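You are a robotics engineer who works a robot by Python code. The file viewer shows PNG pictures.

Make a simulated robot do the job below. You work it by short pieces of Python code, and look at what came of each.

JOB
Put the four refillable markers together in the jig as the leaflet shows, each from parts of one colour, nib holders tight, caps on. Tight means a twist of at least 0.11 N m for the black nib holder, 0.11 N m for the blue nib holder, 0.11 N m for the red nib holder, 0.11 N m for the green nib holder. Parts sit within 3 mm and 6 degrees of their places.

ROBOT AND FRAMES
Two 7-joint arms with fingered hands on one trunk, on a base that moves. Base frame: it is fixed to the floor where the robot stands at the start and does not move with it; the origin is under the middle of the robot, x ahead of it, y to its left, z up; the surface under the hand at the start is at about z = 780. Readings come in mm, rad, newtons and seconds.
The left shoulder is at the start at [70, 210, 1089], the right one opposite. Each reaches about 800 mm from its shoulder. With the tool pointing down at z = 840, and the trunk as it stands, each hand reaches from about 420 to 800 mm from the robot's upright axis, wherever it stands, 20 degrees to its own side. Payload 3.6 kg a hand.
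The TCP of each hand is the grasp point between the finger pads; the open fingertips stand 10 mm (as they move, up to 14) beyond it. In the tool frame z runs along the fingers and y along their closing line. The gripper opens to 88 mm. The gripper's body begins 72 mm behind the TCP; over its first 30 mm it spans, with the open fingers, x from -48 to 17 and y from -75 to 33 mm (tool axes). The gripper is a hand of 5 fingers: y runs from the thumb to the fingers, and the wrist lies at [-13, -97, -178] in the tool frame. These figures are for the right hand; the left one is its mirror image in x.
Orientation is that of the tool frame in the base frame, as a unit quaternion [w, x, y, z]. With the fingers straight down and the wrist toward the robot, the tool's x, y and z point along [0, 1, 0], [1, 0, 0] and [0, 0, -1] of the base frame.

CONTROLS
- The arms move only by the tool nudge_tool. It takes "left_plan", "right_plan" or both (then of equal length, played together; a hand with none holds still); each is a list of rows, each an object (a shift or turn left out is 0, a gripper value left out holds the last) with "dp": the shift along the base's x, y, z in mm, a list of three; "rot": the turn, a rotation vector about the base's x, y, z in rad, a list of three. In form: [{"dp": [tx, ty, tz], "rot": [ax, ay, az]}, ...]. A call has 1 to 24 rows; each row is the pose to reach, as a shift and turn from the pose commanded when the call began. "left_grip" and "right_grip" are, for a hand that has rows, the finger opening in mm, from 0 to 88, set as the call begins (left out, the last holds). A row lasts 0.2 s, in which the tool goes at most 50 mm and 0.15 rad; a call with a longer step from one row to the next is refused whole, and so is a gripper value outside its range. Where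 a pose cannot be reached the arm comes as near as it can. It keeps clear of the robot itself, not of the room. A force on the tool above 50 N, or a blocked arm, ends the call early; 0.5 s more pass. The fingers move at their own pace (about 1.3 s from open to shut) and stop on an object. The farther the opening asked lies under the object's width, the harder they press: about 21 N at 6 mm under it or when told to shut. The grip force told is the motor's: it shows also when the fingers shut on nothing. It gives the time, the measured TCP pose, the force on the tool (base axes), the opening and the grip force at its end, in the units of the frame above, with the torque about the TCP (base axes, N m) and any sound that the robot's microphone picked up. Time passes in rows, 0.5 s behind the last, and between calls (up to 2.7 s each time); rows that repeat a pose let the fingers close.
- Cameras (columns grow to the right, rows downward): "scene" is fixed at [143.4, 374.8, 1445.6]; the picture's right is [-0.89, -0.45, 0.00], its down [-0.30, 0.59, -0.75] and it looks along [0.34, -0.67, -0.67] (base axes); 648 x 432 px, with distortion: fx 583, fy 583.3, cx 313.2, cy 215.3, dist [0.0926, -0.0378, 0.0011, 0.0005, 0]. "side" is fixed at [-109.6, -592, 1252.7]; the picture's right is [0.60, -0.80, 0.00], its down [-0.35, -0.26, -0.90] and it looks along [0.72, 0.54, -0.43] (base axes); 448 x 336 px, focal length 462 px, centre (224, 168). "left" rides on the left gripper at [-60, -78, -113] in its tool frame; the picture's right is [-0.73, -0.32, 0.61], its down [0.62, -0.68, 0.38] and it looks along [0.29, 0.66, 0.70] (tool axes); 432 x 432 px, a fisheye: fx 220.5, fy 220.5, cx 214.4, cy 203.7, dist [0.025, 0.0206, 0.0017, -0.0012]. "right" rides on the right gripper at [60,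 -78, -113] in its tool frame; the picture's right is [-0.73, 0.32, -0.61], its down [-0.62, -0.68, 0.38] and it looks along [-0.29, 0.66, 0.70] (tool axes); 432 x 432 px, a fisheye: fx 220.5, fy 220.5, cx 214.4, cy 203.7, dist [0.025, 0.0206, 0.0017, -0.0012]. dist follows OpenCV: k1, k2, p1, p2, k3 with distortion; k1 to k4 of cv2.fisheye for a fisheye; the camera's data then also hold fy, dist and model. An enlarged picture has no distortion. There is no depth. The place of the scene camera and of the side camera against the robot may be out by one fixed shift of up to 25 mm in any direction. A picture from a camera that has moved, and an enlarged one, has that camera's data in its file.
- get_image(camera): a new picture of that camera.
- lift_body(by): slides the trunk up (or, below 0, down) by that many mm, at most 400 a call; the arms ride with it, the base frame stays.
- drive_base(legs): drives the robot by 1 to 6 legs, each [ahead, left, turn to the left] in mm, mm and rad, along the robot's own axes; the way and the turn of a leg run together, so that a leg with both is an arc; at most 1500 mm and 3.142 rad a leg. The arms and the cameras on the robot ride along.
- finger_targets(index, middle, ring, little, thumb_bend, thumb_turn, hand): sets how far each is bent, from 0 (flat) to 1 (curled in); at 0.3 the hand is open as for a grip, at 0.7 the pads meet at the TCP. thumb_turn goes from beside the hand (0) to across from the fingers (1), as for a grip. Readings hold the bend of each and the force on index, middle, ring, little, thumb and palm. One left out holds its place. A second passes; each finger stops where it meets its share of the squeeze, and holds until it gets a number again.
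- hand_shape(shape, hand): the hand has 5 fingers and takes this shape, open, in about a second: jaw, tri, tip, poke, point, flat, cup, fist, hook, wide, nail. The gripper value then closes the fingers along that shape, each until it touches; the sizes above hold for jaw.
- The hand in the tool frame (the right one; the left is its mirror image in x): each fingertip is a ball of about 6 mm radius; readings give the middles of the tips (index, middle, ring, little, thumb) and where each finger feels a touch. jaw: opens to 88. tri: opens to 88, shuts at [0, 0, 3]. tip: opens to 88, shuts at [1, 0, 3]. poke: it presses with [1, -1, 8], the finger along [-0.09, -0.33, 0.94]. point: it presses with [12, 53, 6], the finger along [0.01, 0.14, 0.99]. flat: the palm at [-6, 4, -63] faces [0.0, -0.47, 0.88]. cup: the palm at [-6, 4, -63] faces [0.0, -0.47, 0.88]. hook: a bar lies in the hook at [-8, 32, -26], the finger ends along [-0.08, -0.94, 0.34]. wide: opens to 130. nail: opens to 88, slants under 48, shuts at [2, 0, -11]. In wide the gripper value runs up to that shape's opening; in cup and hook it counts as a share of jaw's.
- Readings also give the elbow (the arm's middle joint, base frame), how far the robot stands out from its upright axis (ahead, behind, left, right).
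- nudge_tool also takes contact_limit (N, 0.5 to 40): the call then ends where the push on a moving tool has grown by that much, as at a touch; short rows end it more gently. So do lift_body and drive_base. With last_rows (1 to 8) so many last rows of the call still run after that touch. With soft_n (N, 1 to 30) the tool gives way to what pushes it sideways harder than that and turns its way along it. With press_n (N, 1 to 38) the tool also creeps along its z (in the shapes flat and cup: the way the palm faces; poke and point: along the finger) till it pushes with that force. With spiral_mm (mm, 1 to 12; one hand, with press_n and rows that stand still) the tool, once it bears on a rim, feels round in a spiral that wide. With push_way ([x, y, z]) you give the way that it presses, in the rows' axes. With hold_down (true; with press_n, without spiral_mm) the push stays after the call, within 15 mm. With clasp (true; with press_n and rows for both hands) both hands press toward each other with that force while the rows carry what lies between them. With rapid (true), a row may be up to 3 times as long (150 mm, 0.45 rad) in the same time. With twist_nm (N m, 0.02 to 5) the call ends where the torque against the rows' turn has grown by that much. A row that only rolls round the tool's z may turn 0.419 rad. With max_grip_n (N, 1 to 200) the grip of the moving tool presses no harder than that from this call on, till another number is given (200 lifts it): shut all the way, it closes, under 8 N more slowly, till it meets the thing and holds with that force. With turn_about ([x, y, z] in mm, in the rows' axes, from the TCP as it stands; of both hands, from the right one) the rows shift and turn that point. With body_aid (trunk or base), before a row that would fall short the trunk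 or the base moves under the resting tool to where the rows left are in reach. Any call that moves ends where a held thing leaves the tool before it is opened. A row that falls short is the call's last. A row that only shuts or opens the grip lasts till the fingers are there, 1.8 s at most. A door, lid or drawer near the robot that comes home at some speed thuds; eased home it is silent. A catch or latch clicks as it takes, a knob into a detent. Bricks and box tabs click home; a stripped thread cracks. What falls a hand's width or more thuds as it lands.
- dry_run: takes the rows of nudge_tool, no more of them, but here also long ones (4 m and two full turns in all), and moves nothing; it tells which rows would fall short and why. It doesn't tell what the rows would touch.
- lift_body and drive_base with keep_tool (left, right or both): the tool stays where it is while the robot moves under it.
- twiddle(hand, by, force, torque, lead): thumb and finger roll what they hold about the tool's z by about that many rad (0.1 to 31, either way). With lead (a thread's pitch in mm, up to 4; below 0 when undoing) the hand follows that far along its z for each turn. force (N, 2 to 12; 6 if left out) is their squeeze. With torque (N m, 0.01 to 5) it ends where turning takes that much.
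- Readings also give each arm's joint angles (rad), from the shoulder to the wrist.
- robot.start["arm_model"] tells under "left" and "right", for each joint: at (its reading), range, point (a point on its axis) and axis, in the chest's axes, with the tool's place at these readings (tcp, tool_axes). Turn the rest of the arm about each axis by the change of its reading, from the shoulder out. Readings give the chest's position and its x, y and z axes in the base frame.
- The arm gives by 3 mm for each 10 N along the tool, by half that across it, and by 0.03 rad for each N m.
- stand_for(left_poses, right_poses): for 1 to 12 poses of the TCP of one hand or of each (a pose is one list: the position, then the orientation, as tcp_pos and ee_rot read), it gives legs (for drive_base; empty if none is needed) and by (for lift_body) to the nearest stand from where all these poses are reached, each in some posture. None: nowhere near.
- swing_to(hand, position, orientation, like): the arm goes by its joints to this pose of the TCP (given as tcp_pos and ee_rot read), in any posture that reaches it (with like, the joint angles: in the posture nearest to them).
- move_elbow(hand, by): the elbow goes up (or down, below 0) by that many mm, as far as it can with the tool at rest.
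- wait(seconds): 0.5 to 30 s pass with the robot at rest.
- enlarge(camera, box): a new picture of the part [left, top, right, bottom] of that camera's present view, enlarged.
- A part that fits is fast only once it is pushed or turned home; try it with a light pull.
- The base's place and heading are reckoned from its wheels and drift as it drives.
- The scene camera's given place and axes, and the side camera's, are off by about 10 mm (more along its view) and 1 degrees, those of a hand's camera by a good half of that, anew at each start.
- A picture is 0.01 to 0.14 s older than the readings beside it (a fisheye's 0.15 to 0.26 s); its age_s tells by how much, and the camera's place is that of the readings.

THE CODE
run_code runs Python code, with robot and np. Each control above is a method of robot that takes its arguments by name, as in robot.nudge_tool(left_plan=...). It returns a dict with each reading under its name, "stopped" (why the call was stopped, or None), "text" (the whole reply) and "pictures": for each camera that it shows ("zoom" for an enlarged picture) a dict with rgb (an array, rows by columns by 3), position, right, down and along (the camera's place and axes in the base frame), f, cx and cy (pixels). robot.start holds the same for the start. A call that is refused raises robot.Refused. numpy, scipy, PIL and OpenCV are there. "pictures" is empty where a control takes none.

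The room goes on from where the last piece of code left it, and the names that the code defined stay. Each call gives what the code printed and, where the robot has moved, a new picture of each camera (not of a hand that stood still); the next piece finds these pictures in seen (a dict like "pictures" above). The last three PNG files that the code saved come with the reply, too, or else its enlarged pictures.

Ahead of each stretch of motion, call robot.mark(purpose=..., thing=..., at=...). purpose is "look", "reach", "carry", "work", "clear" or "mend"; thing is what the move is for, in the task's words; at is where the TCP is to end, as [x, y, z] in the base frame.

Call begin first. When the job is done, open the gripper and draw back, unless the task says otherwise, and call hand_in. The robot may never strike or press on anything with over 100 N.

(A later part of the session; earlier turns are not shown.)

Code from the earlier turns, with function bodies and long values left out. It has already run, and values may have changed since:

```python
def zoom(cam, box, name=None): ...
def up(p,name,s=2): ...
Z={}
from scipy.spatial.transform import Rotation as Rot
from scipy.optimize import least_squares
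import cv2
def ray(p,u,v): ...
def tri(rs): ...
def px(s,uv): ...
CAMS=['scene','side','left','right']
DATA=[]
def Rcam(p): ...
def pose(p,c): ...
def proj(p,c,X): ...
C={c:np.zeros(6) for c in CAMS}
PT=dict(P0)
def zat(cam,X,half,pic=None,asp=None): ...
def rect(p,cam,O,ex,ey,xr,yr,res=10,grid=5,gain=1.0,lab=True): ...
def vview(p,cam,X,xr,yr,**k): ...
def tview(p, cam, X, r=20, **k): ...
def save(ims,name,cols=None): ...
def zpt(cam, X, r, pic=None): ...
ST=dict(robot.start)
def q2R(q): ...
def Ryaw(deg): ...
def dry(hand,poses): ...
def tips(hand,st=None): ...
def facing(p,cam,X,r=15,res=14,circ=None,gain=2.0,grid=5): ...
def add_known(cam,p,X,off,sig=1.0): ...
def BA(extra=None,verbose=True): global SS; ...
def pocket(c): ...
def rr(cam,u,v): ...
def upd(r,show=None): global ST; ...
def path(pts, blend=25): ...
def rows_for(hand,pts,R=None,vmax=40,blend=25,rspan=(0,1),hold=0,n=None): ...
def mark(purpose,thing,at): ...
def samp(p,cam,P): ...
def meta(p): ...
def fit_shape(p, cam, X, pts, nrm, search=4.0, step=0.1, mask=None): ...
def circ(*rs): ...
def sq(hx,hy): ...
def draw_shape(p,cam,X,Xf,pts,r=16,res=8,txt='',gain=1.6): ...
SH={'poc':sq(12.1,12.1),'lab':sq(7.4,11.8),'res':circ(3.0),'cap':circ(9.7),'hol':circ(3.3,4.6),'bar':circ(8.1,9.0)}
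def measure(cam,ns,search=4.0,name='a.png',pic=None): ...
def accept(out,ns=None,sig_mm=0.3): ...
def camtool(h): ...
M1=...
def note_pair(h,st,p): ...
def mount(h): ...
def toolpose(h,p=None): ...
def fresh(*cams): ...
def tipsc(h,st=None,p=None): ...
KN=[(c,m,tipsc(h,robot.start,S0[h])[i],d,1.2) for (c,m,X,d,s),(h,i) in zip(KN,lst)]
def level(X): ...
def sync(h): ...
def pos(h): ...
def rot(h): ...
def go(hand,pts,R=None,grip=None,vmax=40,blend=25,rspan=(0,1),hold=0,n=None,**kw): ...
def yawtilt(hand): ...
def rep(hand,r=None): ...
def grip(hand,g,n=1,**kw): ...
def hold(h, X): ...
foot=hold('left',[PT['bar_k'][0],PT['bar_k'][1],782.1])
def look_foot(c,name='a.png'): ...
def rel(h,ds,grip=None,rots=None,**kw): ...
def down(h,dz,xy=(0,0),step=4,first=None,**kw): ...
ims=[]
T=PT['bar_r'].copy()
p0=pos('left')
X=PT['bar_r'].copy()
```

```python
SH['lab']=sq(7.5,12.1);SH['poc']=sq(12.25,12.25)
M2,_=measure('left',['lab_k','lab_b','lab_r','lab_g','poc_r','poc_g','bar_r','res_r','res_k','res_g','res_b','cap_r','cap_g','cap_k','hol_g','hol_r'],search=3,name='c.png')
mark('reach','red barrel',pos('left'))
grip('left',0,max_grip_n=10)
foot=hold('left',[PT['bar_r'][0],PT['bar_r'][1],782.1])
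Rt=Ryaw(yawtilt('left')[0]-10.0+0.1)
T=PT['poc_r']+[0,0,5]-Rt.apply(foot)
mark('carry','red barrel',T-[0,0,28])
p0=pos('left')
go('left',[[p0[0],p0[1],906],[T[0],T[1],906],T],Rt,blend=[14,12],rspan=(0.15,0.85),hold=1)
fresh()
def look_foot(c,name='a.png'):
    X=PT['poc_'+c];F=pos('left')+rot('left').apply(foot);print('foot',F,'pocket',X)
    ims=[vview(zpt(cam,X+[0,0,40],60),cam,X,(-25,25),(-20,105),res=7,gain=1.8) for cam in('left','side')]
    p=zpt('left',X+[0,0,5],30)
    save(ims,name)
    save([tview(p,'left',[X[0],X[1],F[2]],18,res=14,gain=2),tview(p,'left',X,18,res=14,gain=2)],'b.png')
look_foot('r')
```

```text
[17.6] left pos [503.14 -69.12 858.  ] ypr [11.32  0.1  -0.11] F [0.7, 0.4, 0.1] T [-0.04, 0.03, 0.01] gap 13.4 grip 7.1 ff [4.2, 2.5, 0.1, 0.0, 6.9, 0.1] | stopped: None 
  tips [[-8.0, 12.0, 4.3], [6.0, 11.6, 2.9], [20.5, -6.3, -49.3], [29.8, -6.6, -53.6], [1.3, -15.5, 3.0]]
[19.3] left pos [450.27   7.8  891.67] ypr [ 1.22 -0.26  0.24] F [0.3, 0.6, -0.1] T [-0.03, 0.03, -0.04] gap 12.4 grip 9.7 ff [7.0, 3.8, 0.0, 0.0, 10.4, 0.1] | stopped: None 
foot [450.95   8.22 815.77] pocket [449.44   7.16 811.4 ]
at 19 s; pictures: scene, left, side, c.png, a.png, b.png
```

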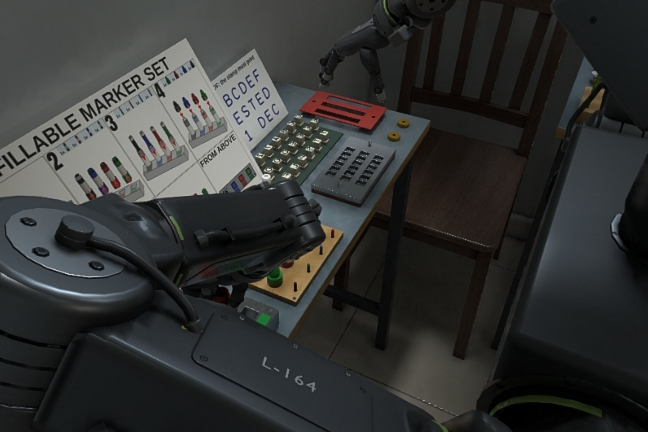

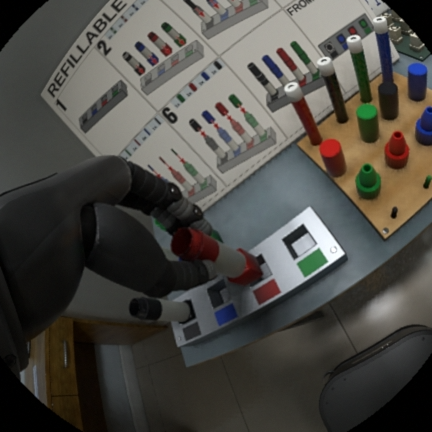

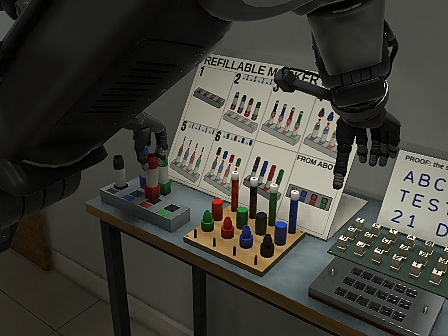

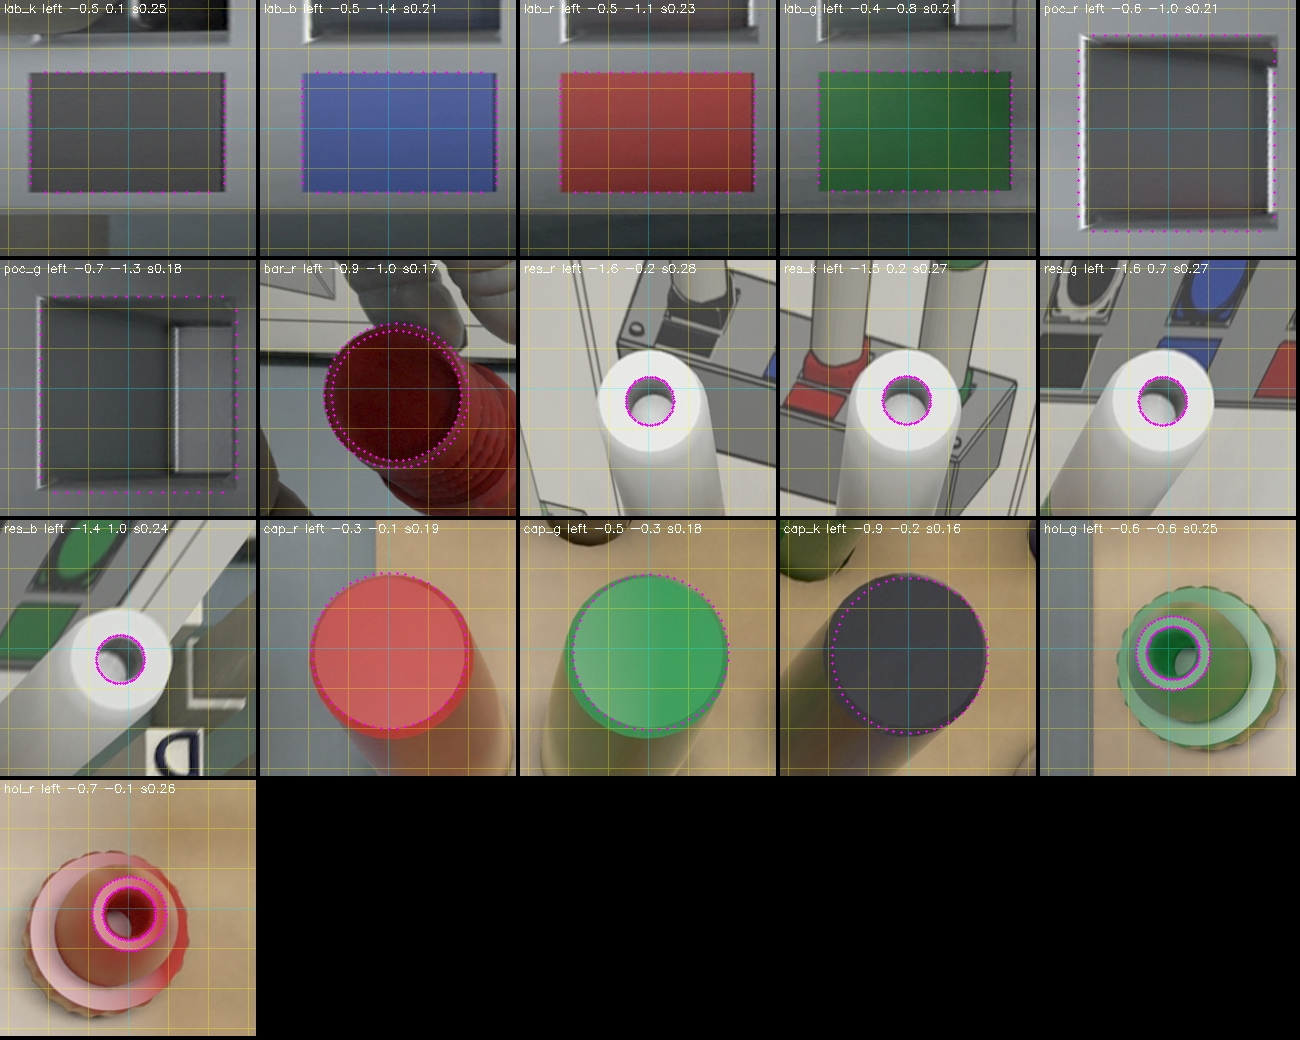

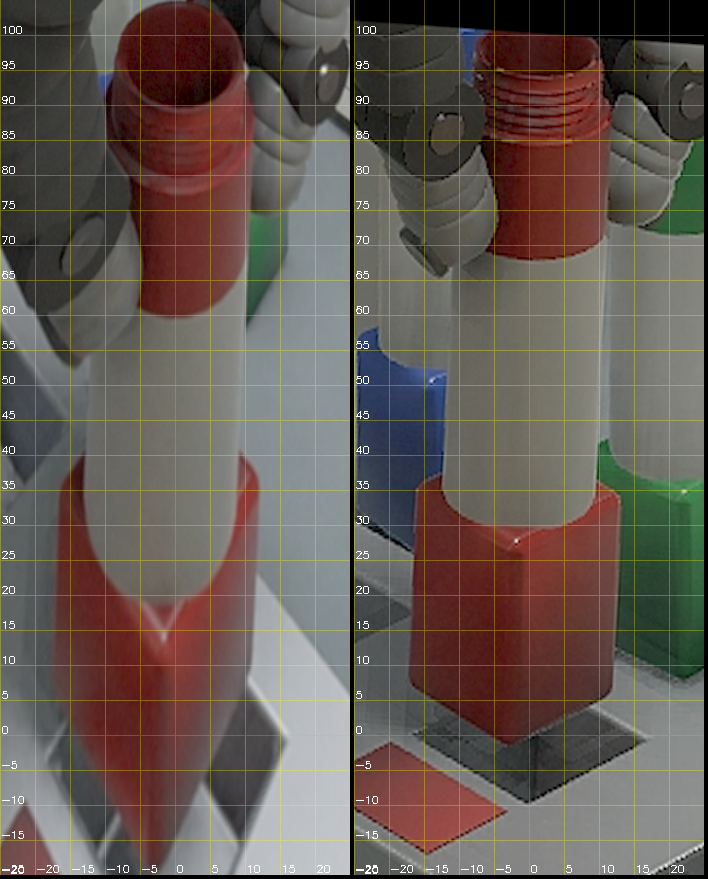

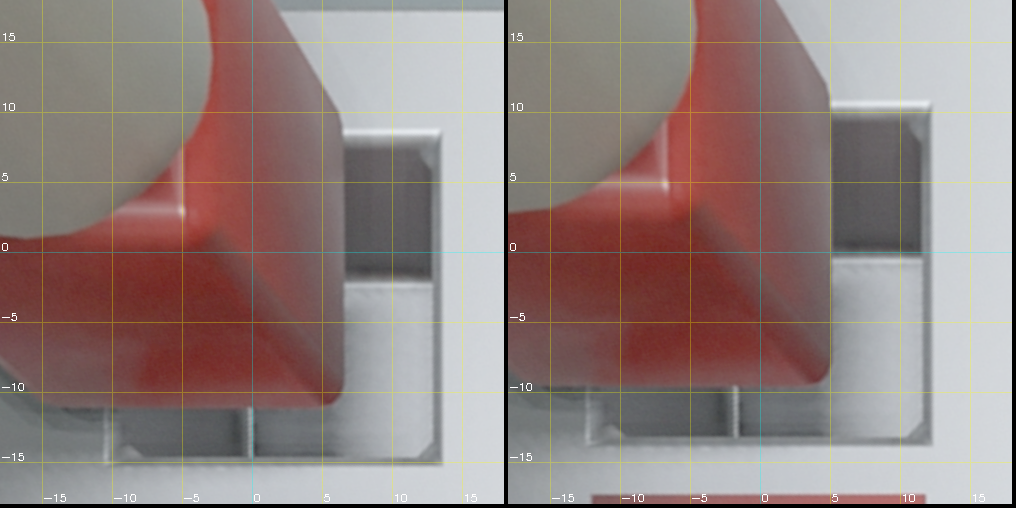

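```python
accept(M2,[n for n in M2 if n[:3] in('lab','res','hol') or n in('bar_r','poc_r')])
def down(h,dz,xy=(0,0),step=4,first=None,rv=None,**kw):
    n=int(np.ceil(dz/step));zs=np.linspace(0,dz,n+1)[1:]
    ds=[[xy[0],xy[1],-z] for z in zs]
    if first is not None: ds=[[xy[0],xy[1],-f] for f in np.atleast_1d(first)]+[d for d in ds if -d[2]>np.max(first)+0.5]
    return rel(h,ds,rots=None if rv is None else [rv]*len(ds),**kw)
down('left',35,(-1.1,-0.3),first=[0.5,1.5],rv=[-0.051,0,0],contact_limit=4)
fresh()
X=PT['poc_r']
save([vview(zpt(cam,X+[0,0,30],60),cam,X,(-25,25),(-20,85),res=7,gain=1.8) for cam in('left','side')],'a.png')
print(pos('left')+rot('left').apply(foot))
```

```text
[21.0] left pos [448.49   7.24 886.34] ypr [ 1.27  0.02 -2.92] F [1.3, -0.1, 2.7] T [0.0, -0.02, 0.01] gap 12.4 grip 10.0 ff [8.2, 4.8, 0.0, 0.1, 10.9, 0.1] | stopped: stopped in row 6 (left hand): the force on the tool changed by as much as was asked; the commanded pose now lies on the row's line, as far along as the tool got ["stopped in row 6 (left hand): the force on the tool changed by as much as was asked; the commanded pose now lies on the row's line, as far along as the tool got"]
[448.8    3.48 810.53]
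at 21 s; pictures: scene, left, side, a.png
```

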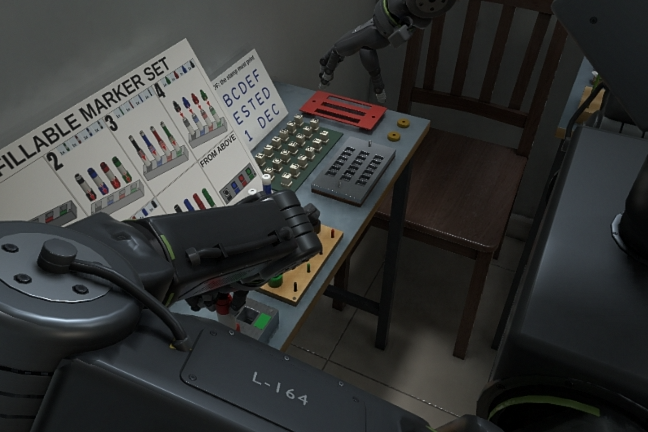

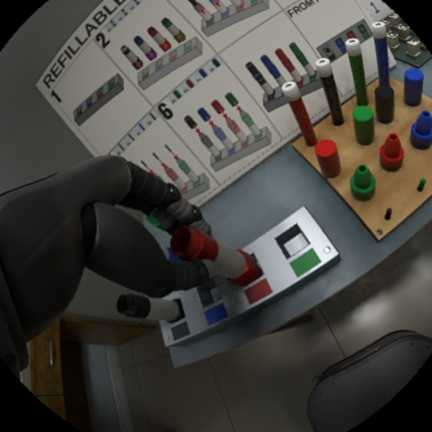

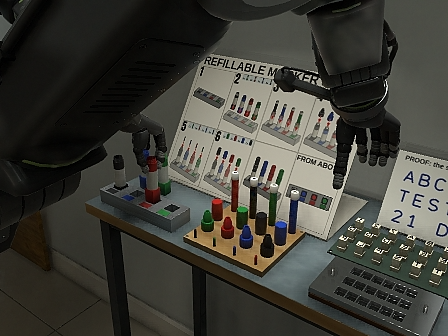

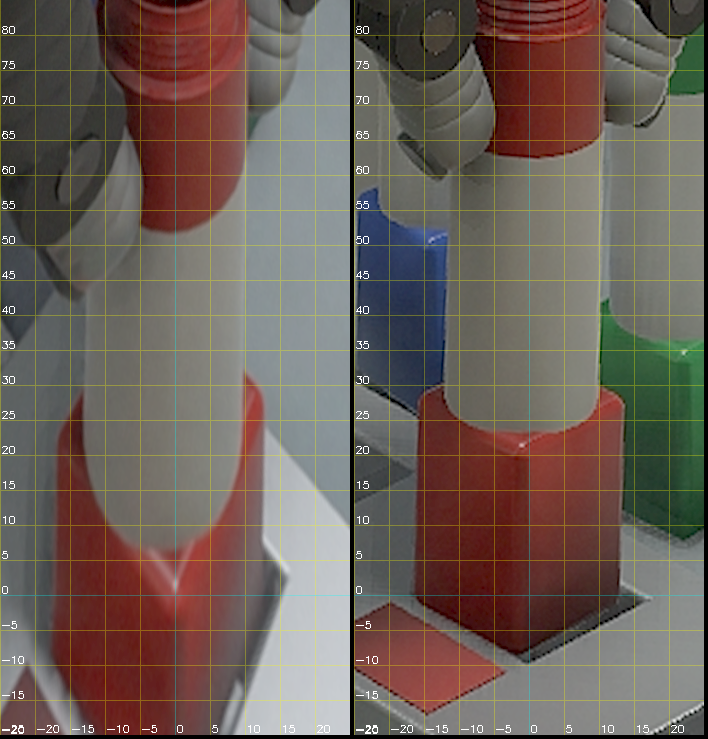

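```python
def prep(p):
    if '_g' not in p:
        im=np.sqrt(p['rgb'].astype(np.float32)/255);p['_g']={'im':im}
    return p['_g']
def grads(p,sig):
    g=prep(p);k=round(sig,1)
    if k not in g:
        im=cv2.GaussianBlur(g['im'],(0,0),k)
        g[k]=np.concatenate([cv2.Sobel(im,cv2.CV_32F,1,0,ksize=3),cv2.Sobel(im,cv2.CV_32F,0,1,ksize=3)],2)*k/8
    return g[k]
def meta(p): return {a:(np.array(b,float) if a in('position','right','down','along') else b) for a,b in p.items() if a not in('rgb','_f','_g')}
def outline(model,X,tilt,o,yaw=0):
    # model prims in the part's frame (z up from its base); returns points and tangents (world)
    R=Rot.from_rotvec([tilt[0],tilt[1],0]).as_matrix()@Rot.from_euler('z',yaw,degrees=True).as_matrix();c=R.T@(o-X)
    az=np.arctan2(c[1],c[0]);dist=np.hypot(c[0],c[1]);P=[];Tn=[]
    for m in model:
        if m[0]=='sil':
            _,r0,z0,r1,z1,n=m
            for t in np.linspace(0,1,n):
                r=r0+(r1-r0)*t;z=z0+(z1-z0)*t;k=(r1-r0)/(z1-z0)
                a=np.arccos(np.clip((r+k*(c[2]-z))/dist,-1,1))
                for sg in(1,-1):
                    e=np.array([np.cos(az+sg*a),np.sin(az+sg*a)]);P.append([*(r*e),z]);Tn.append([*(k*e),1])
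        elif m[0]=='ring':
            _,r,z,half,n=m
            for a in az+np.radians(np.linspace(-half,half,n)):
                P.append([r*np.cos(a),r*np.sin(a),z]);Tn.append([-np.sin(a),np.cos(a),0])
        elif m[0]=='sqb':
            _,h,z,n=m
            for ax in(0,1):
                if abs(c[ax])>h:
                    for t in np.linspace(-.75*h,.75*h,n):
                        q=[0,0,z];q[ax]=h*np.sign(c[ax]);q[1-ax]=t;P.append(q);tt=[0,0,0];tt[1-ax]=1;Tn.append(tt)
    return np.array(P)@R.T+X,np.array(Tn,float)@R.T
def fit_part(model,views,X0,tilt0=(0,0),piv=0,yaw=0,sx=(2,2,2),st=0.04,seed=0,prior=0.0):
    # views: list of (cam,pic). Free: shift of the point at height piv, tilt about x and y.
    rng=np.random.default_rng(seed);X0=np.array(X0,float)
    cur=np.r_[X0+Rot.from_rotvec([*tilt0,0]).apply([0,0,piv]),tilt0];c0=cur.copy()
    sg0=np.r_[sx,st,st]+1e-9
    def base(q): return q[:3]-Rot.from_rotvec([q[3],q[4],0]).apply([0,0,piv])
    sg=sg0.copy();best=None
    for it,blur in enumerate([.5,.5,.4,.4,.3,.3,.2,.2,.2,.15,.15,.15]):
        N=1500 if it<2 else 400
        Q=cur+rng.standard_normal((N,5))*sg;Q[0]=cur;sc=np.zeros(N)
        for cam,p in views:
            o,_=pose(p,C[cam]);P,Tn=outline(model,base(cur),cur[3:],o,yaw)
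            uv=proj(p,C[cam],P);t=proj(p,C[cam],P+Tn*.1)-uv;t/=np.linalg.norm(t,axis=1,keepdims=True);nr=np.c_[-t[:,1],t[:,0]]
            scale=np.linalg.norm(proj(p,C[cam],cur[:3]+np.array(p['right']))-proj(p,C[cam],cur[:3]))
            G=grads(p,max(0.7,blur*scale))
            d=Q-cur;w=np.c_[d[:,3:],np.zeros(N)]
            PP=P[None]+d[:,None,:3]+np.cross(w[:,None,:],(P-cur[:3])[None])
            U=proj(p,C[cam],PP.reshape(-1,3)).reshape(N,-1,2).astype(np.float32)
            gx=cv2.remap(np.ascontiguousarray(G[...,:3]),U[...,0].copy(),U[...,1].copy(),cv2.INTER_LINEAR);gy=cv2.remap(np.ascontiguousarray(G[...,3:]),U[...,0].copy(),U[...,1].copy(),cv2.INTER_LINEAR)
            gn=np.linalg.norm(gx*nr[None,:,0:1]+gy*nr[None,:,1:2],axis=2);gt=np.linalg.norm(gx*t[None,:,0:1]+gy*t[None,:,1:2],axis=2)
            e=np.maximum(gn-gt,0);sc+=(e/(e+0.02)).mean(1)
        sc/=len(views);sc-=prior*(((Q-c0)/sg0)**2).sum(1)
        o_=np.argsort(-sc);el=Q[o_[:12]];cur=Q[o_[0]] if it<3 else el[:5].mean(0);best=sc[o_[0]]
        sg=np.maximum(np.minimum(el.std(0)*1.2,sg),sg*0.45)
    return base(cur),cur[3:],best
def overlay(model,cam,p,X,tilt,Xv,xr,yr,res=8,gain=1.8,yaw=0,txt=''):
    im=vview(p,cam,Xv,xr,yr,res=res,gain=gain);o,_=pose(p,C[cam]);Xv=np.array(Xv,float)
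    h=Xv-o;h[2]=0;h/=np.linalg.norm(h);ex=np.array([h[1],-h[0],0])
    P,_=outline(model,np.array(X,float),tilt,o,yaw);Q=o+(P-o)*(((Xv-o)@h)/((P-o)@h))[:,None]-Xv
    for q in Q: cv2.circle(im,(int(round((q@ex-xr[0])*res)),int(round((yr[1]-q[2])*res))),1,(255,0,255),-1)
    cv2.putText(im,txt or cam,(30,12),0,0.45,(0,255,255),1);return im
BAR=[('sil',10.8,30,10.8,80,14),('ring',10.8,27.5,70,10),('ring',10.8,66.3,70,10),('ring',8.1,91.6,170,20),('ring',9.0,91.6,170,20),('sqb',10.8,0.3,6)]
def track(model,X0,cams,H,tilt0=(0,0),name='a.png',yaw=0,Xv=None,res=7,w=22,**k):
    X0=np.array(X0,float);V=[(c,zpt(c,X0+[0,0,H/2],H/2+14)) for c in cams]
    X,t,s=fit_part(model,V,X0,tilt0,yaw=yaw,**k)
    top=X+Rot.from_rotvec([*t,0]).apply([0,0,H]);print('base',X,'top',top,'tilt deg',np.degrees(t),'score %.2f'%s)
    if name: save([overlay(model,c,p,X,t,X0 if Xv is None else Xv,(-w,w),(-16,H+14),res=res,yaw=yaw) for c,p in V],name)
    return X,t
X,t=track(BAR,[447,7.5,811.4],['left','side'],92,piv=60,sx=(1.5,1.5,0.7),st=0.03)
p=zpt('left',PT['poc_r']+[0,0,5],30);save([tview(p,'left',PT['poc_r'],18,res=14,gain=2)],'b.png')
M,_=measure('left',['lab_b','lab_r','lab_g','poc_g'],search=3,name='c.png')
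```

```text
base [446.03   6.48 812.43] top [449.7    7.49 904.35] tilt deg [-0.63  2.29] score 0.53
at 21 s; pictures: a.png, b.png, c.png
```

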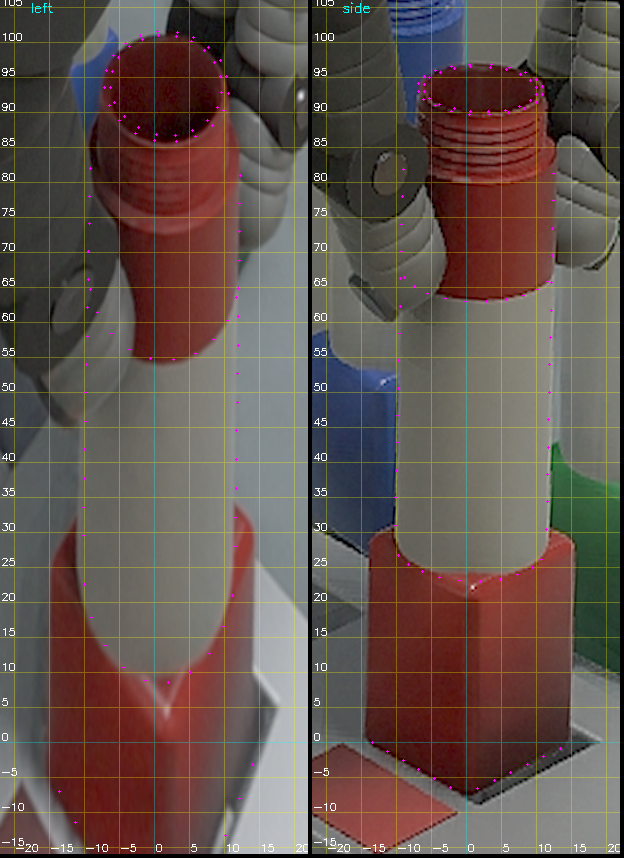

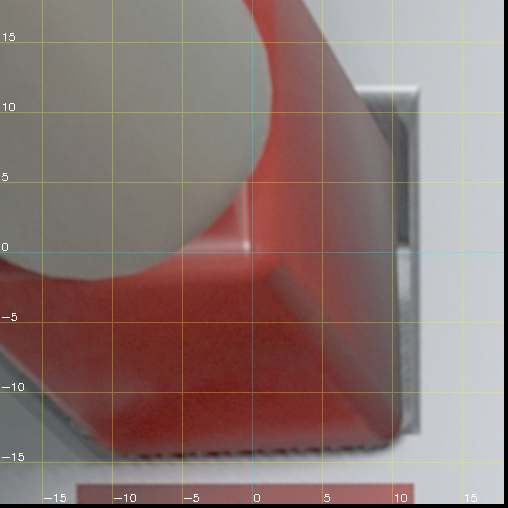

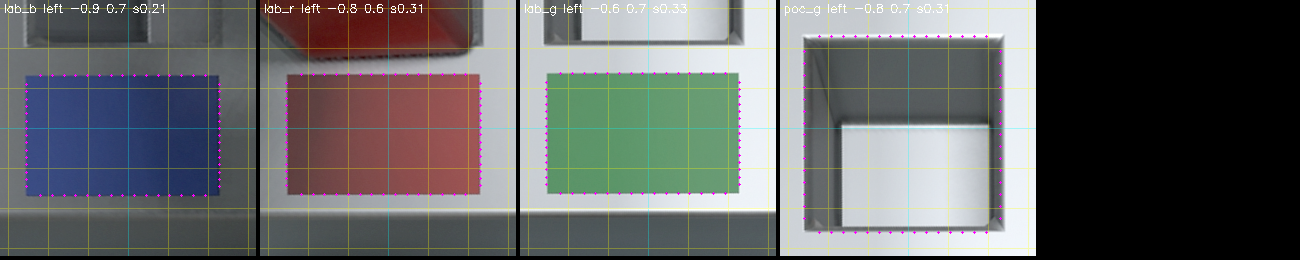

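```python
mark('mend','red barrel',pos('left')-[0,0,24])
rv=np.array([0.004,-0.038,-0.033])
ds=[[0,0,1.5],[0,0,1.5],[0,0,0.5]]+[[0,0,-z] for z in (2,5,9,13,17,21,25,29)]
rel('left',ds,rots=[rv*0.5]+[rv]*(len(ds)-1),contact_limit=4)
fresh()
X,t=track(BAR[:-1],[449.4,7.2,pos('left')[2]-74.5],['left','side'],92,piv=60,sx=(1.5,1.5,1),st=0.03)
```

```text
[22.7] left pos [448.18   8.31 885.36] ypr [-0.57 -1.77 -2.5 ] F [0.3, -0.3, 0.7] T [-0.03, -0.05, -0.02] gap 12.4 grip 10.4 ff [8.0, 4.7, 0.1, 0.0, 10.9, 0.1] | stopped: stopped in row 6 (left hand): the force on the tool changed by as much as was asked; the commanded pose now lies on the row's line, as far along as the tool got ["stopped in row 6 (left hand): the force on the tool changed by as much as was asked; the commanded pose now lies on the row's line, as far along as the tool got"]
base [449.69   8.8  810.88] top [448.74   8.75 902.88] tilt deg [ 0.03 -0.59] score 0.51
at 23 s; pictures: scene, side, a.png
```

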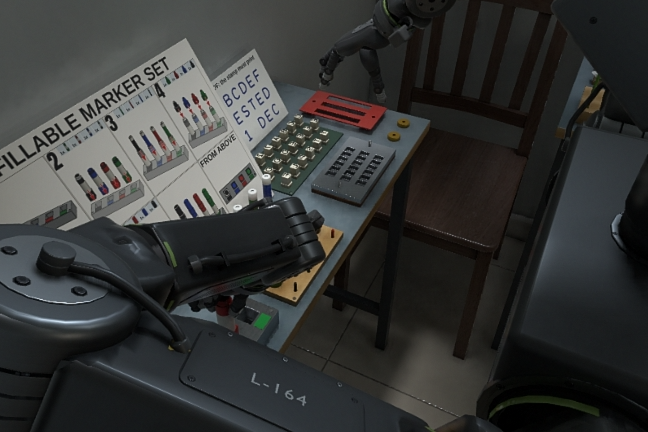

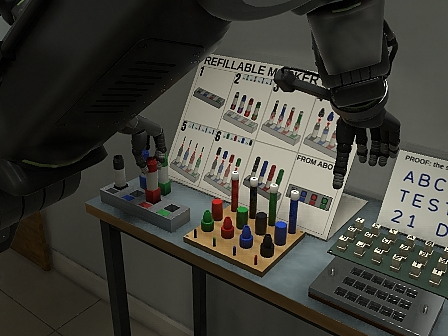

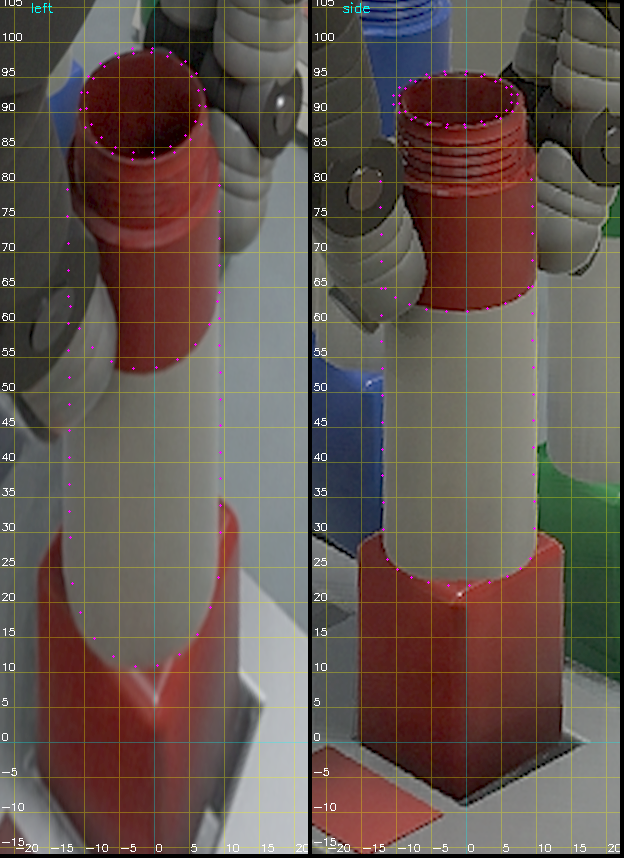

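```python
ds=[[0.1,-1.5,0.3],[0.1,-1.5,0]]+[[0.1,-1.5,-z] for z in (2,5,9,13,17,21,25,28)]
rel('left',ds,contact_limit=5)
print(pos('left')[2]-74.5)
```

```text
[25.4] left pos [448.78   4.6  863.18] ypr [-0.5  -2.07 -2.91] F [0.9, 1.5, 1.9] T [0.03, -0.02, 0.01] gap 11.5 grip 10.1 ff [8.3, 5.3, 0.1, 0.0, 10.1, 0.0] | stopped: stopped in row 10 (left hand): the force on the tool changed by as much as was asked; the commanded pose now lies on the row's line, as far along as the tool got ["stopped in row 10 (left hand): the force on the tool changed by as much as was asked; the commanded pose now lies on the row's line, as far along as the tool got"]
788.6750537930562
at 25 s; pictures: scene, left, side
```

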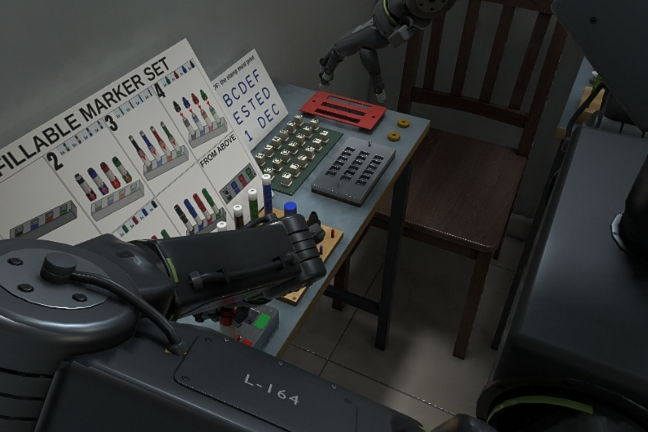

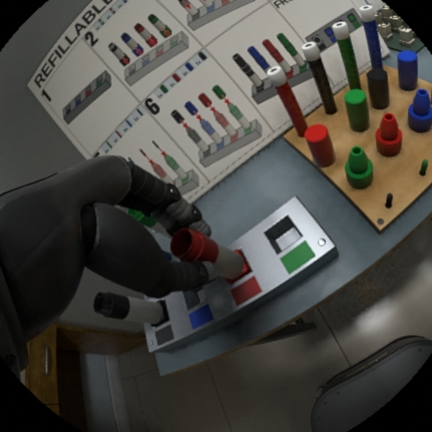

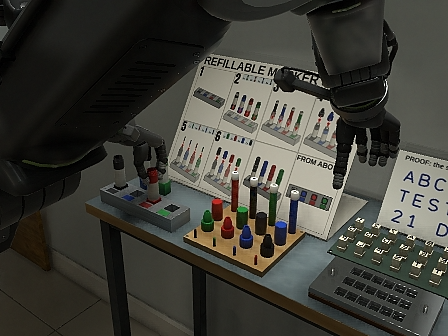

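```python
fresh()
X,t=track(BAR[:-1],[449.4,7.2,788.5],['left','side'],92,piv=60,sx=(1,1,1),st=0.02,name=None)
ERR={'left':np.array([0.1,-0.6,0.]),'right':np.zeros(3)}   # reached minus commanded, about its mean
CMD={'left':pos('left')-ERR['left'],'right':pos('right')}
def _after(h,r,last):
    upd(r);sync(h)
    if r.get('stopped') or last is None:
        CMD[h]=np.r_[CMD[h][:2]+(last[:2] if last is not None else 0),pos(h)[2]]
        if np.linalg.norm(CMD[h]-pos(h))>2.5 or last is None: CMD[h]=pos(h)
    else: CMD[h]=CMD[h]+last
    e=pos(h)-CMD[h];CMD[h]=CMD[h]+0.3*e;ERR[h]=e
    rep(h,r);print('    err',e);return r
def rows_for(hand,pts,R=None,vmax=40,blend=25,rspan=(0,1),hold=0,n=None):
    p0=CMD[hand];pts=[np.array(p,float) for p in pts];P=path([p0]+pts,blend)
    s=np.r_[0,np.cumsum(np.linalg.norm(np.diff(P,axis=0),axis=1))];L=s[-1]
    rv=(R*rot(hand).inv()).as_rotvec() if R is not None else np.zeros(3)
    def prof(t): return t-0.6*np.sin(2*np.pi*t)/(2*np.pi)
    N=n or max(2,int(np.ceil(L*1.6/vmax)))
    while True:
        N=min(N,24-hold)
        u=prof(np.arange(1,N+1)/N)
        Q=np.stack([np.interp(u*L,s,P[:,k]) for k in range(3)],1)-p0
        w=np.clip((u-rspan[0])/(rspan[1]-rspan[0]),0,1)
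        if np.max(np.diff(np.r_[0,w]))*np.linalg.norm(rv)<0.14 or N>=24-hold: break
        N+=1
    rows=[{'dp':[float(x) for x in q],'rot':[float(x) for x in rv*k]} for q,k in zip(Q,w)]
    return rows+[rows[-1]]*hold
def run(h,rows,grip=None,**kw):
    a={h+'_plan':rows}
    if grip is not None: a[h+'_grip']=float(grip)
    r=robot.nudge_tool(**a,**kw)
    return _after(h,r,None if 'press_n' in kw else np.array(rows[-1].get('dp',[0,0,0]),float))
def go(hand,pts,R=None,grip=None,vmax=40,blend=25,rspan=(0,1),hold=0,n=None,**kw):
    return run(hand,rows_for(hand,pts,R,vmax,blend,rspan,hold,n),grip,**kw)
def rel(h,ds,grip=None,rots=None,**kw):
    rows=[{'dp':[float(x) for x in d]} for d in ds]
    if rots is not None:
        for r_,v in zip(rows,rots): r_['rot']=[float(x) for x in v]
    return run(h,rows,grip,**kw)
def grip(h,g,n=1,d=(0,0,0),**kw):
    r=rel(h,[d]*n,grip=g,**kw);print('    tips',ST[h+'_fingertips']);return r
def rep(hand,r=None):
    r=r or ST
    extra=[l for l in r['text'].split('\n') if not any(l.startswith(k) for k in ('left_','right_','time_s','trunk travel','robot x','stands out','chest',hand+' joints allow')) and l!=r.get('stopped')]
    print(f"[{ST['time_s']}] {hand} pos",pos(hand),'ypr',yawtilt(hand),'F',ST[hand+'_force'],'T',ST[hand+'_wrist_torque'],'gap',ST[hand+'_finger_gap'],'grip',ST[hand+'_grip_force'],'ff',ST[hand+'_finger forces'],'|',(r.get('stopped') or '').split('; the commanded')[0],extra or '')
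mark('clear','red barrel',pos('left')+[0,0,40])
grip('left',40)
T=PT['bar_g']+[0.8,0.4,0];T[2]=857
mark('reach','green barrel',T)
p0=CMD['left']
go('left',[[p0[0],p0[1],912],[T[0],T[1],912],T],Ryaw(3.2),blend=[20,25],rspan=(0.15,0.8),hold=1)
fresh()
X,t=track(BAR,[T[0],T[1],782.2],['left','side'],92,piv=60,sx=(1.5,1.5,1),st=0.003,yaw=3.2)
M3,_=measure('left',['lab_b','lab_r','lab_g','poc_g','res_r','res_k','res_g','hol_g'],search=3,name='b.png')
```

```text
base [449.5    6.77 790.15] top [446.21   4.25 882.05] tilt deg [ 1.57 -2.05] score 0.57
[27.2] left pos [448.51   4.42 862.69] ypr [-0.51 -2.03 -2.94] F [0.2, -0.1, -0.6] T [0.0, 0.0, -0.02] gap 38.7 grip 0.1 ff [0.0, 0.0, 0.0, 0.1, 0.0, 0.1] |  
    err [-0.17 -0.78 -0.49]
    tips [[-8.3, 26.6, 3.9], [7.6, 25.8, 4.7], [20.3, -6.1, -47.1], [31.0, -6.9, -53.2], [0.5, -27.6, 2.9]]
[29.3] left pos [523.11  50.98 855.19] ypr [ 2.84 -0.17  0.27] F [0.3, 0.0, 0.4] T [0.01, -0.02, -0.04] gap 38.7 grip 0.1 ff [0.1, 0.0, 0.0, 0.0, 0.1, 0.1] |  
    err [-1.1  -0.45 -1.81]
base [522.27  49.69 783.87] top [522.2   49.29 875.87] tilt deg [ 0.25 -0.04] score 0.63
res_g the op, or a key or number that it needs
hol_g 458 is not a number from 0 to 432
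at 29 s; pictures: scene, left, side, a.png, b.png
```

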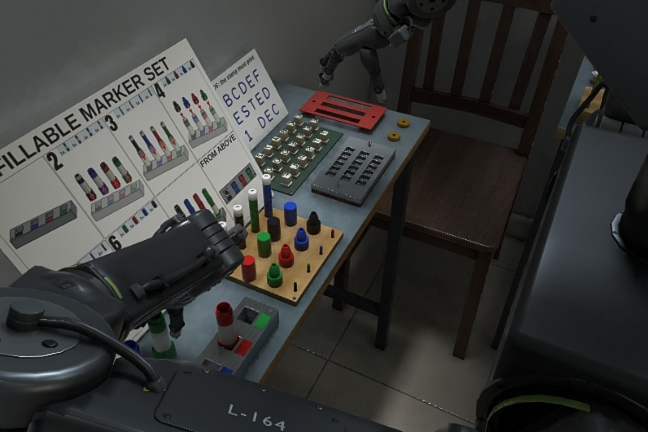

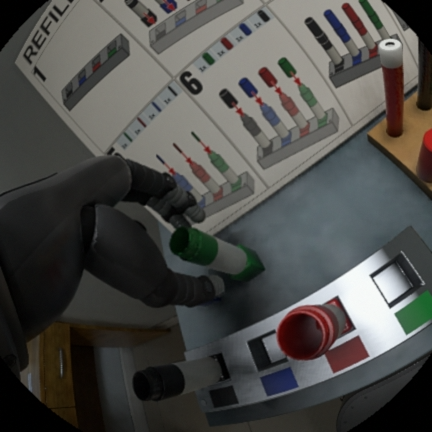

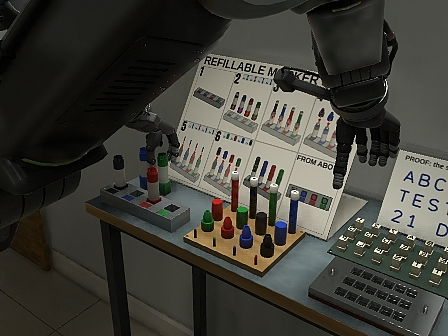

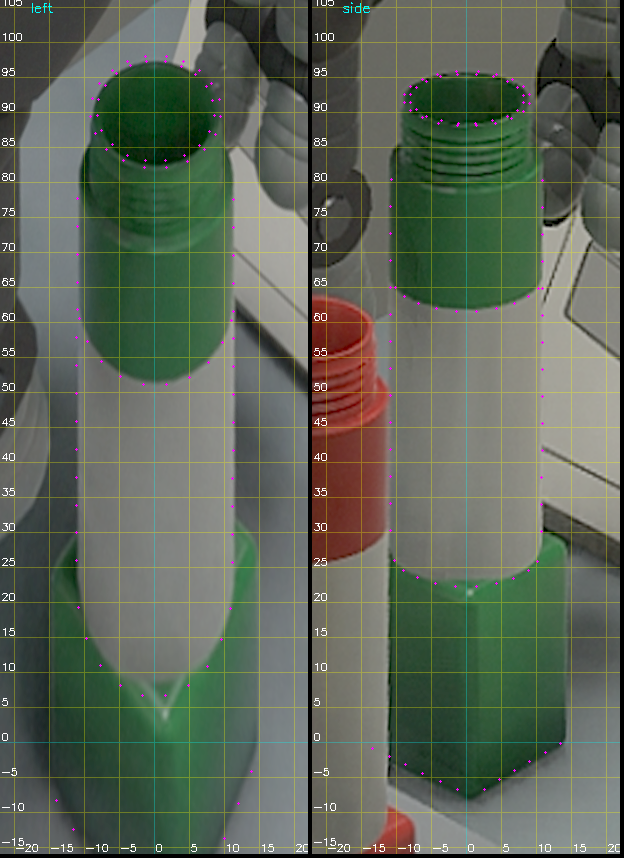

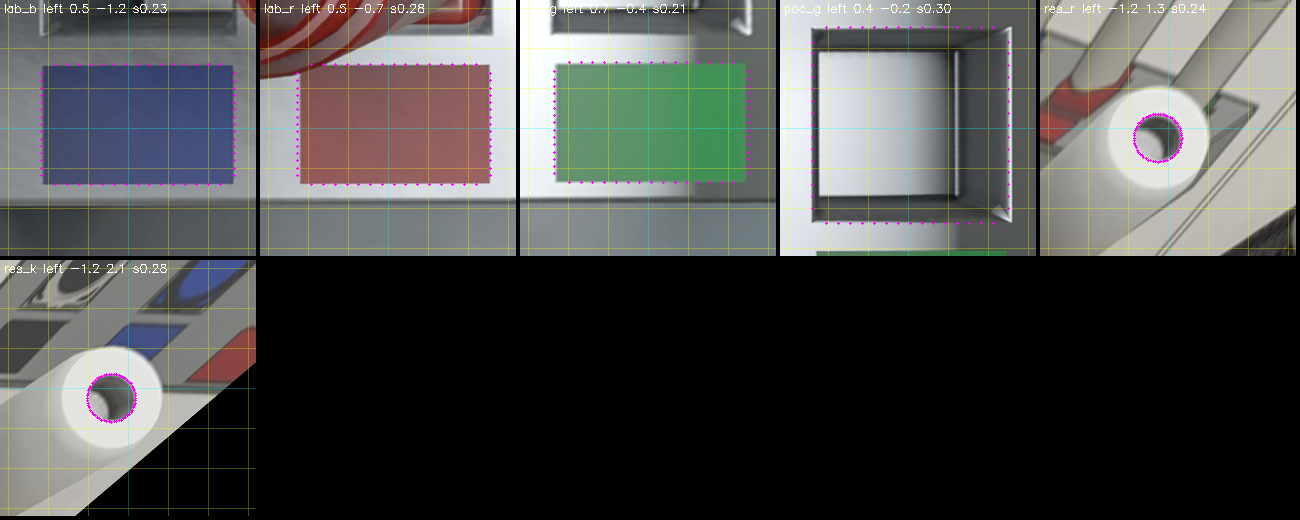

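```python
import inspect
accept(M3,['lab_b','lab_r','lab_g','poc_g','res_r','res_k']);accept(M,['lab_b','lab_r','lab_g','poc_g'])
SSIG=np.array([.7,.7,.7,.002,.002,.002])
def BA(extra=level,verbose=True):
    cnt={}
    for c,p,n,u,v,s in DATA: cnt.setdefault(n,set()).add(tuple(np.round(p['position'],0)))
    ns=[n for n in sorted(cnt) if len(cnt[n])>1]
    idx={n:i for i,n in enumerate(ns)}
    groups={}
    for c,p,n,u,v,s in DATA:
        if n in idx:
            # store as direction in the camera frame: one group per station
            groups.setdefault((c,tuple(p['position'])),[c,p,[]])[2].append((idx[n],(u-p['cx'])/p['f'],(v-p['cy'])/p['f'],s/p['f']))
    G=[(CAMS.index(c),p,np.array(l)) for c,p,l in groups.values()]
    stations=sorted({tuple(p['position']) for ci,p,l in G if ci>1}|{tuple(p['position']) for c,p,*_ in KN if c in('left','right')})
    sidx={s:i for i,s in enumerate(stations)};nS=len(stations)
    sig=np.array([[15,15,20,.017,.017,.017]]*2+[[4,4,5,.008,.008,.008]]*2);nP=len(ns)*3
    RcG=[Rcam(p) for ci,p,l in G];RcK=[Rcam(k[1]) for k in KN]
    def ps(p,R,c): return p['position']+R@c[:3],R@cv2.Rodrigues(c[3:6].copy())[0]
    def corr(cs,ss,ci,p): return cs[ci]+ss[sidx[tuple(p['position'])]] if ci>1 else cs[ci]
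    def f(x):
        cs=x[:24].reshape(4,6);X=x[24:24+nP].reshape(-1,3);ss=x[24+nP:].reshape(-1,6);r=[(cs/sig).ravel(),(ss/SSIG).ravel()]
        for (ci,p,l),Rc in zip(G,RcG):
            o,R=ps(p,Rc,corr(cs,ss,ci,p));q=(X[l[:,0].astype(int)]-o)@R
            r.append(((q[:,:2]/q[:,2:]-l[:,1:3])/l[:,3:4]).ravel())
        if extra: r.append(extra({n:X[i] for n,i in idx.items()}))
        for (c,p,Xk,dc,sg),Rc in zip(KN,RcK):
            ci=CAMS.index(c)
            o,R=ps(p,Rc,cs[ci]); v=(Xk-o)@R; d=dc/np.linalg.norm(dc)
            r.append(np.cross(v,d)/(sg if ci>1 else np.hypot(sg,0.7)))
        return np.concatenate(r)
    x0=np.concatenate([np.concatenate([C[c] for c in CAMS]),np.concatenate([PT[n] for n in ns]),np.concatenate([SS.get(k,np.zeros(6)) for k in stations])])
    s=least_squares(f,x0,loss='soft_l1',f_scale=2,x_scale='jac',max_nfev=25)
    for i,c in enumerate(CAMS): C[c]=s.x[6*i:6*i+6]
    for n,i in idx.items(): PT[n]=s.x[24+3*i:27+3*i]
    for k,i in sidx.items(): SS[k]=s.x[24+nP+6*i:30+nP+6*i]
    sd=np.sqrt(np.diag(np.linalg.inv(s.jac.T@s.jac)))
    if verbose:
        print('rms',np.sqrt(np.mean(s.fun[24:]**2)),'known',np.round(np.linalg.norm(s.fun[-3*len(KN):].reshape(-1,3),axis=1),1))
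        for i,c in enumerate(CAMS): print(c,C[c][:3],np.degrees(C[c][3:]),'sd',sd[6*i:6*i+3],np.degrees(sd[6*i+3:6*i+6]))
    return s,sd,idx
def pose(p,c):
    c=c+SS.get(tuple(p['position']),0)
    R=Rcam(p); return np.array(p['position'])+R@c[:3], R@cv2.Rodrigues(np.array(c[3:6]))[0]
import time;t0=time.time()
s,sd,idx=BA();print(time.time()-t0)
for n in ['bar_k','bar_r','bar_g','bar_b','poc_k','poc_b','poc_r','poc_g','res_r','res_b','hol_g','cap_r','nb_k','B_nl']: print(n,PT[n],sd[24+3*idx[n]:27+3*idx[n]])
for k,v in SS.items(): print(np.array(k),v[:3],np.degrees(v[3:]))
X,t=track(BAR[:-1],[449.4,7.2,789],['left','side','scene'],92,piv=60,sx=(1,1,1),st=0.02,name='a.png')
X,t=track(BAR[:-1],[449.2,103.2,789],['left','side'],92,piv=60,sx=(1,1,1),st=0.02,name='b.png')
X,t=track(BAR,[523,51,783],['left','side','scene'],92,piv=60,sx=(1.5,1.5,1),st=0.003,yaw=3.2,name='c.png')
```

```text
rms 0.47939111387989897 known [0.8 0.3 0.4 0.6 0.3 0.7 0.8 0.4 1.3 0.7 0.8 0.4 0.6 0.2 1.1]
scene [  5.38  -3.19 -11.86] [ 0.14 -0.02 -0.18] sd [2.82 2.24 1.83] [0.14 0.19 0.14]
side [-7.94 -8.49  2.14] [ 0.43  0.4  -0.09] sd [2.44 2.36 1.96] [0.16 0.16 0.13]
left [ 8.65 -1.37  5.1 ] [ 0.11  0.92 -0.23] sd [0.45 0.48 0.76] [0.15 0.15 0.12]
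right [-1.01 -0.64 -1.71] [-0.24  0.37  0.13] sd [0.96 1.17 1.28] [0.26 0.25 0.18]
5.140999794006348
bar_k [502.05  -3.48 873.93] [0.6  0.56 0.62]
bar_r [503.16 -69.49 873.91] [0.57 0.49 0.6 ]
bar_g [523.19  50.72 873.82] [0.71 0.66 0.63]
bar_b [520.75 101.76 873.92] [0.75 0.74 0.63]
poc_k [448.8  102.83 811.14] [0.71 0.81 0.75]
poc_b [449.13  54.77 811.11] [0.66 0.71 0.75]
poc_r [449.2    6.78 811.18] [0.61 0.61 0.74]
poc_g [449.2  -41.43 811.16] [0.6  0.55 0.74]
res_r [ 540.8  -125.06  875.83] [0.64 0.46 0.61]
res_b [ 540.7  -253.86  875.86] [0.76 0.52 0.63]
hol_g [ 454.53 -124.91  831.23] [0.59 0.48 0.7 ]
cap_r [ 494.59 -116.69  830.34] [0.63 0.48 0.69]
nb_k [ 419.56 -124.46  792.66] [0.67 0.59 0.87]
B_nl [ 408.25 -105.97  792.66] [0.63 0.6  0.86]
[ 375.1 -323.3 1100.8] [ 0.1  -0.18 -0.1 ] [-0.    0.04  0.01]
[ 431.3  -71.5 1011.1] [0.83 0.15 0.92] [-0.01 -0.02 -0.02]
[ 499.6    7.4 1204.6] [-0.16 -0.02 -0.35] [-0.04  0.02  0.01]
[ 371.9  -48.7 1003.6] [ 0.41 -0.61  0.28] [ 0.07  0.04 -0.01]
[ 438.9 -143.2  972.5] [-0.34 -0.36 -0.04] [ 0.03 -0.02  0.  ]
[447.8 -13.5 969. ] [-0.62  0.14 -0.6 ] [-0.01  0.01  0.01]
base [450.29   7.29 788.91] top [449.59   6.47 880.91] tilt deg [ 0.51 -0.43] score 0.69
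base [448.66 101.79 789.16] top [449.24 102.13 881.16] tilt deg [-0.21  0.36] score 0.62
base [523.16  50.7  782.51] top [523.65  50.97 874.51] tilt deg [-0.17  0.3 ] score 0.57
at 29 s; pictures: a.png, b.png, c.png
```

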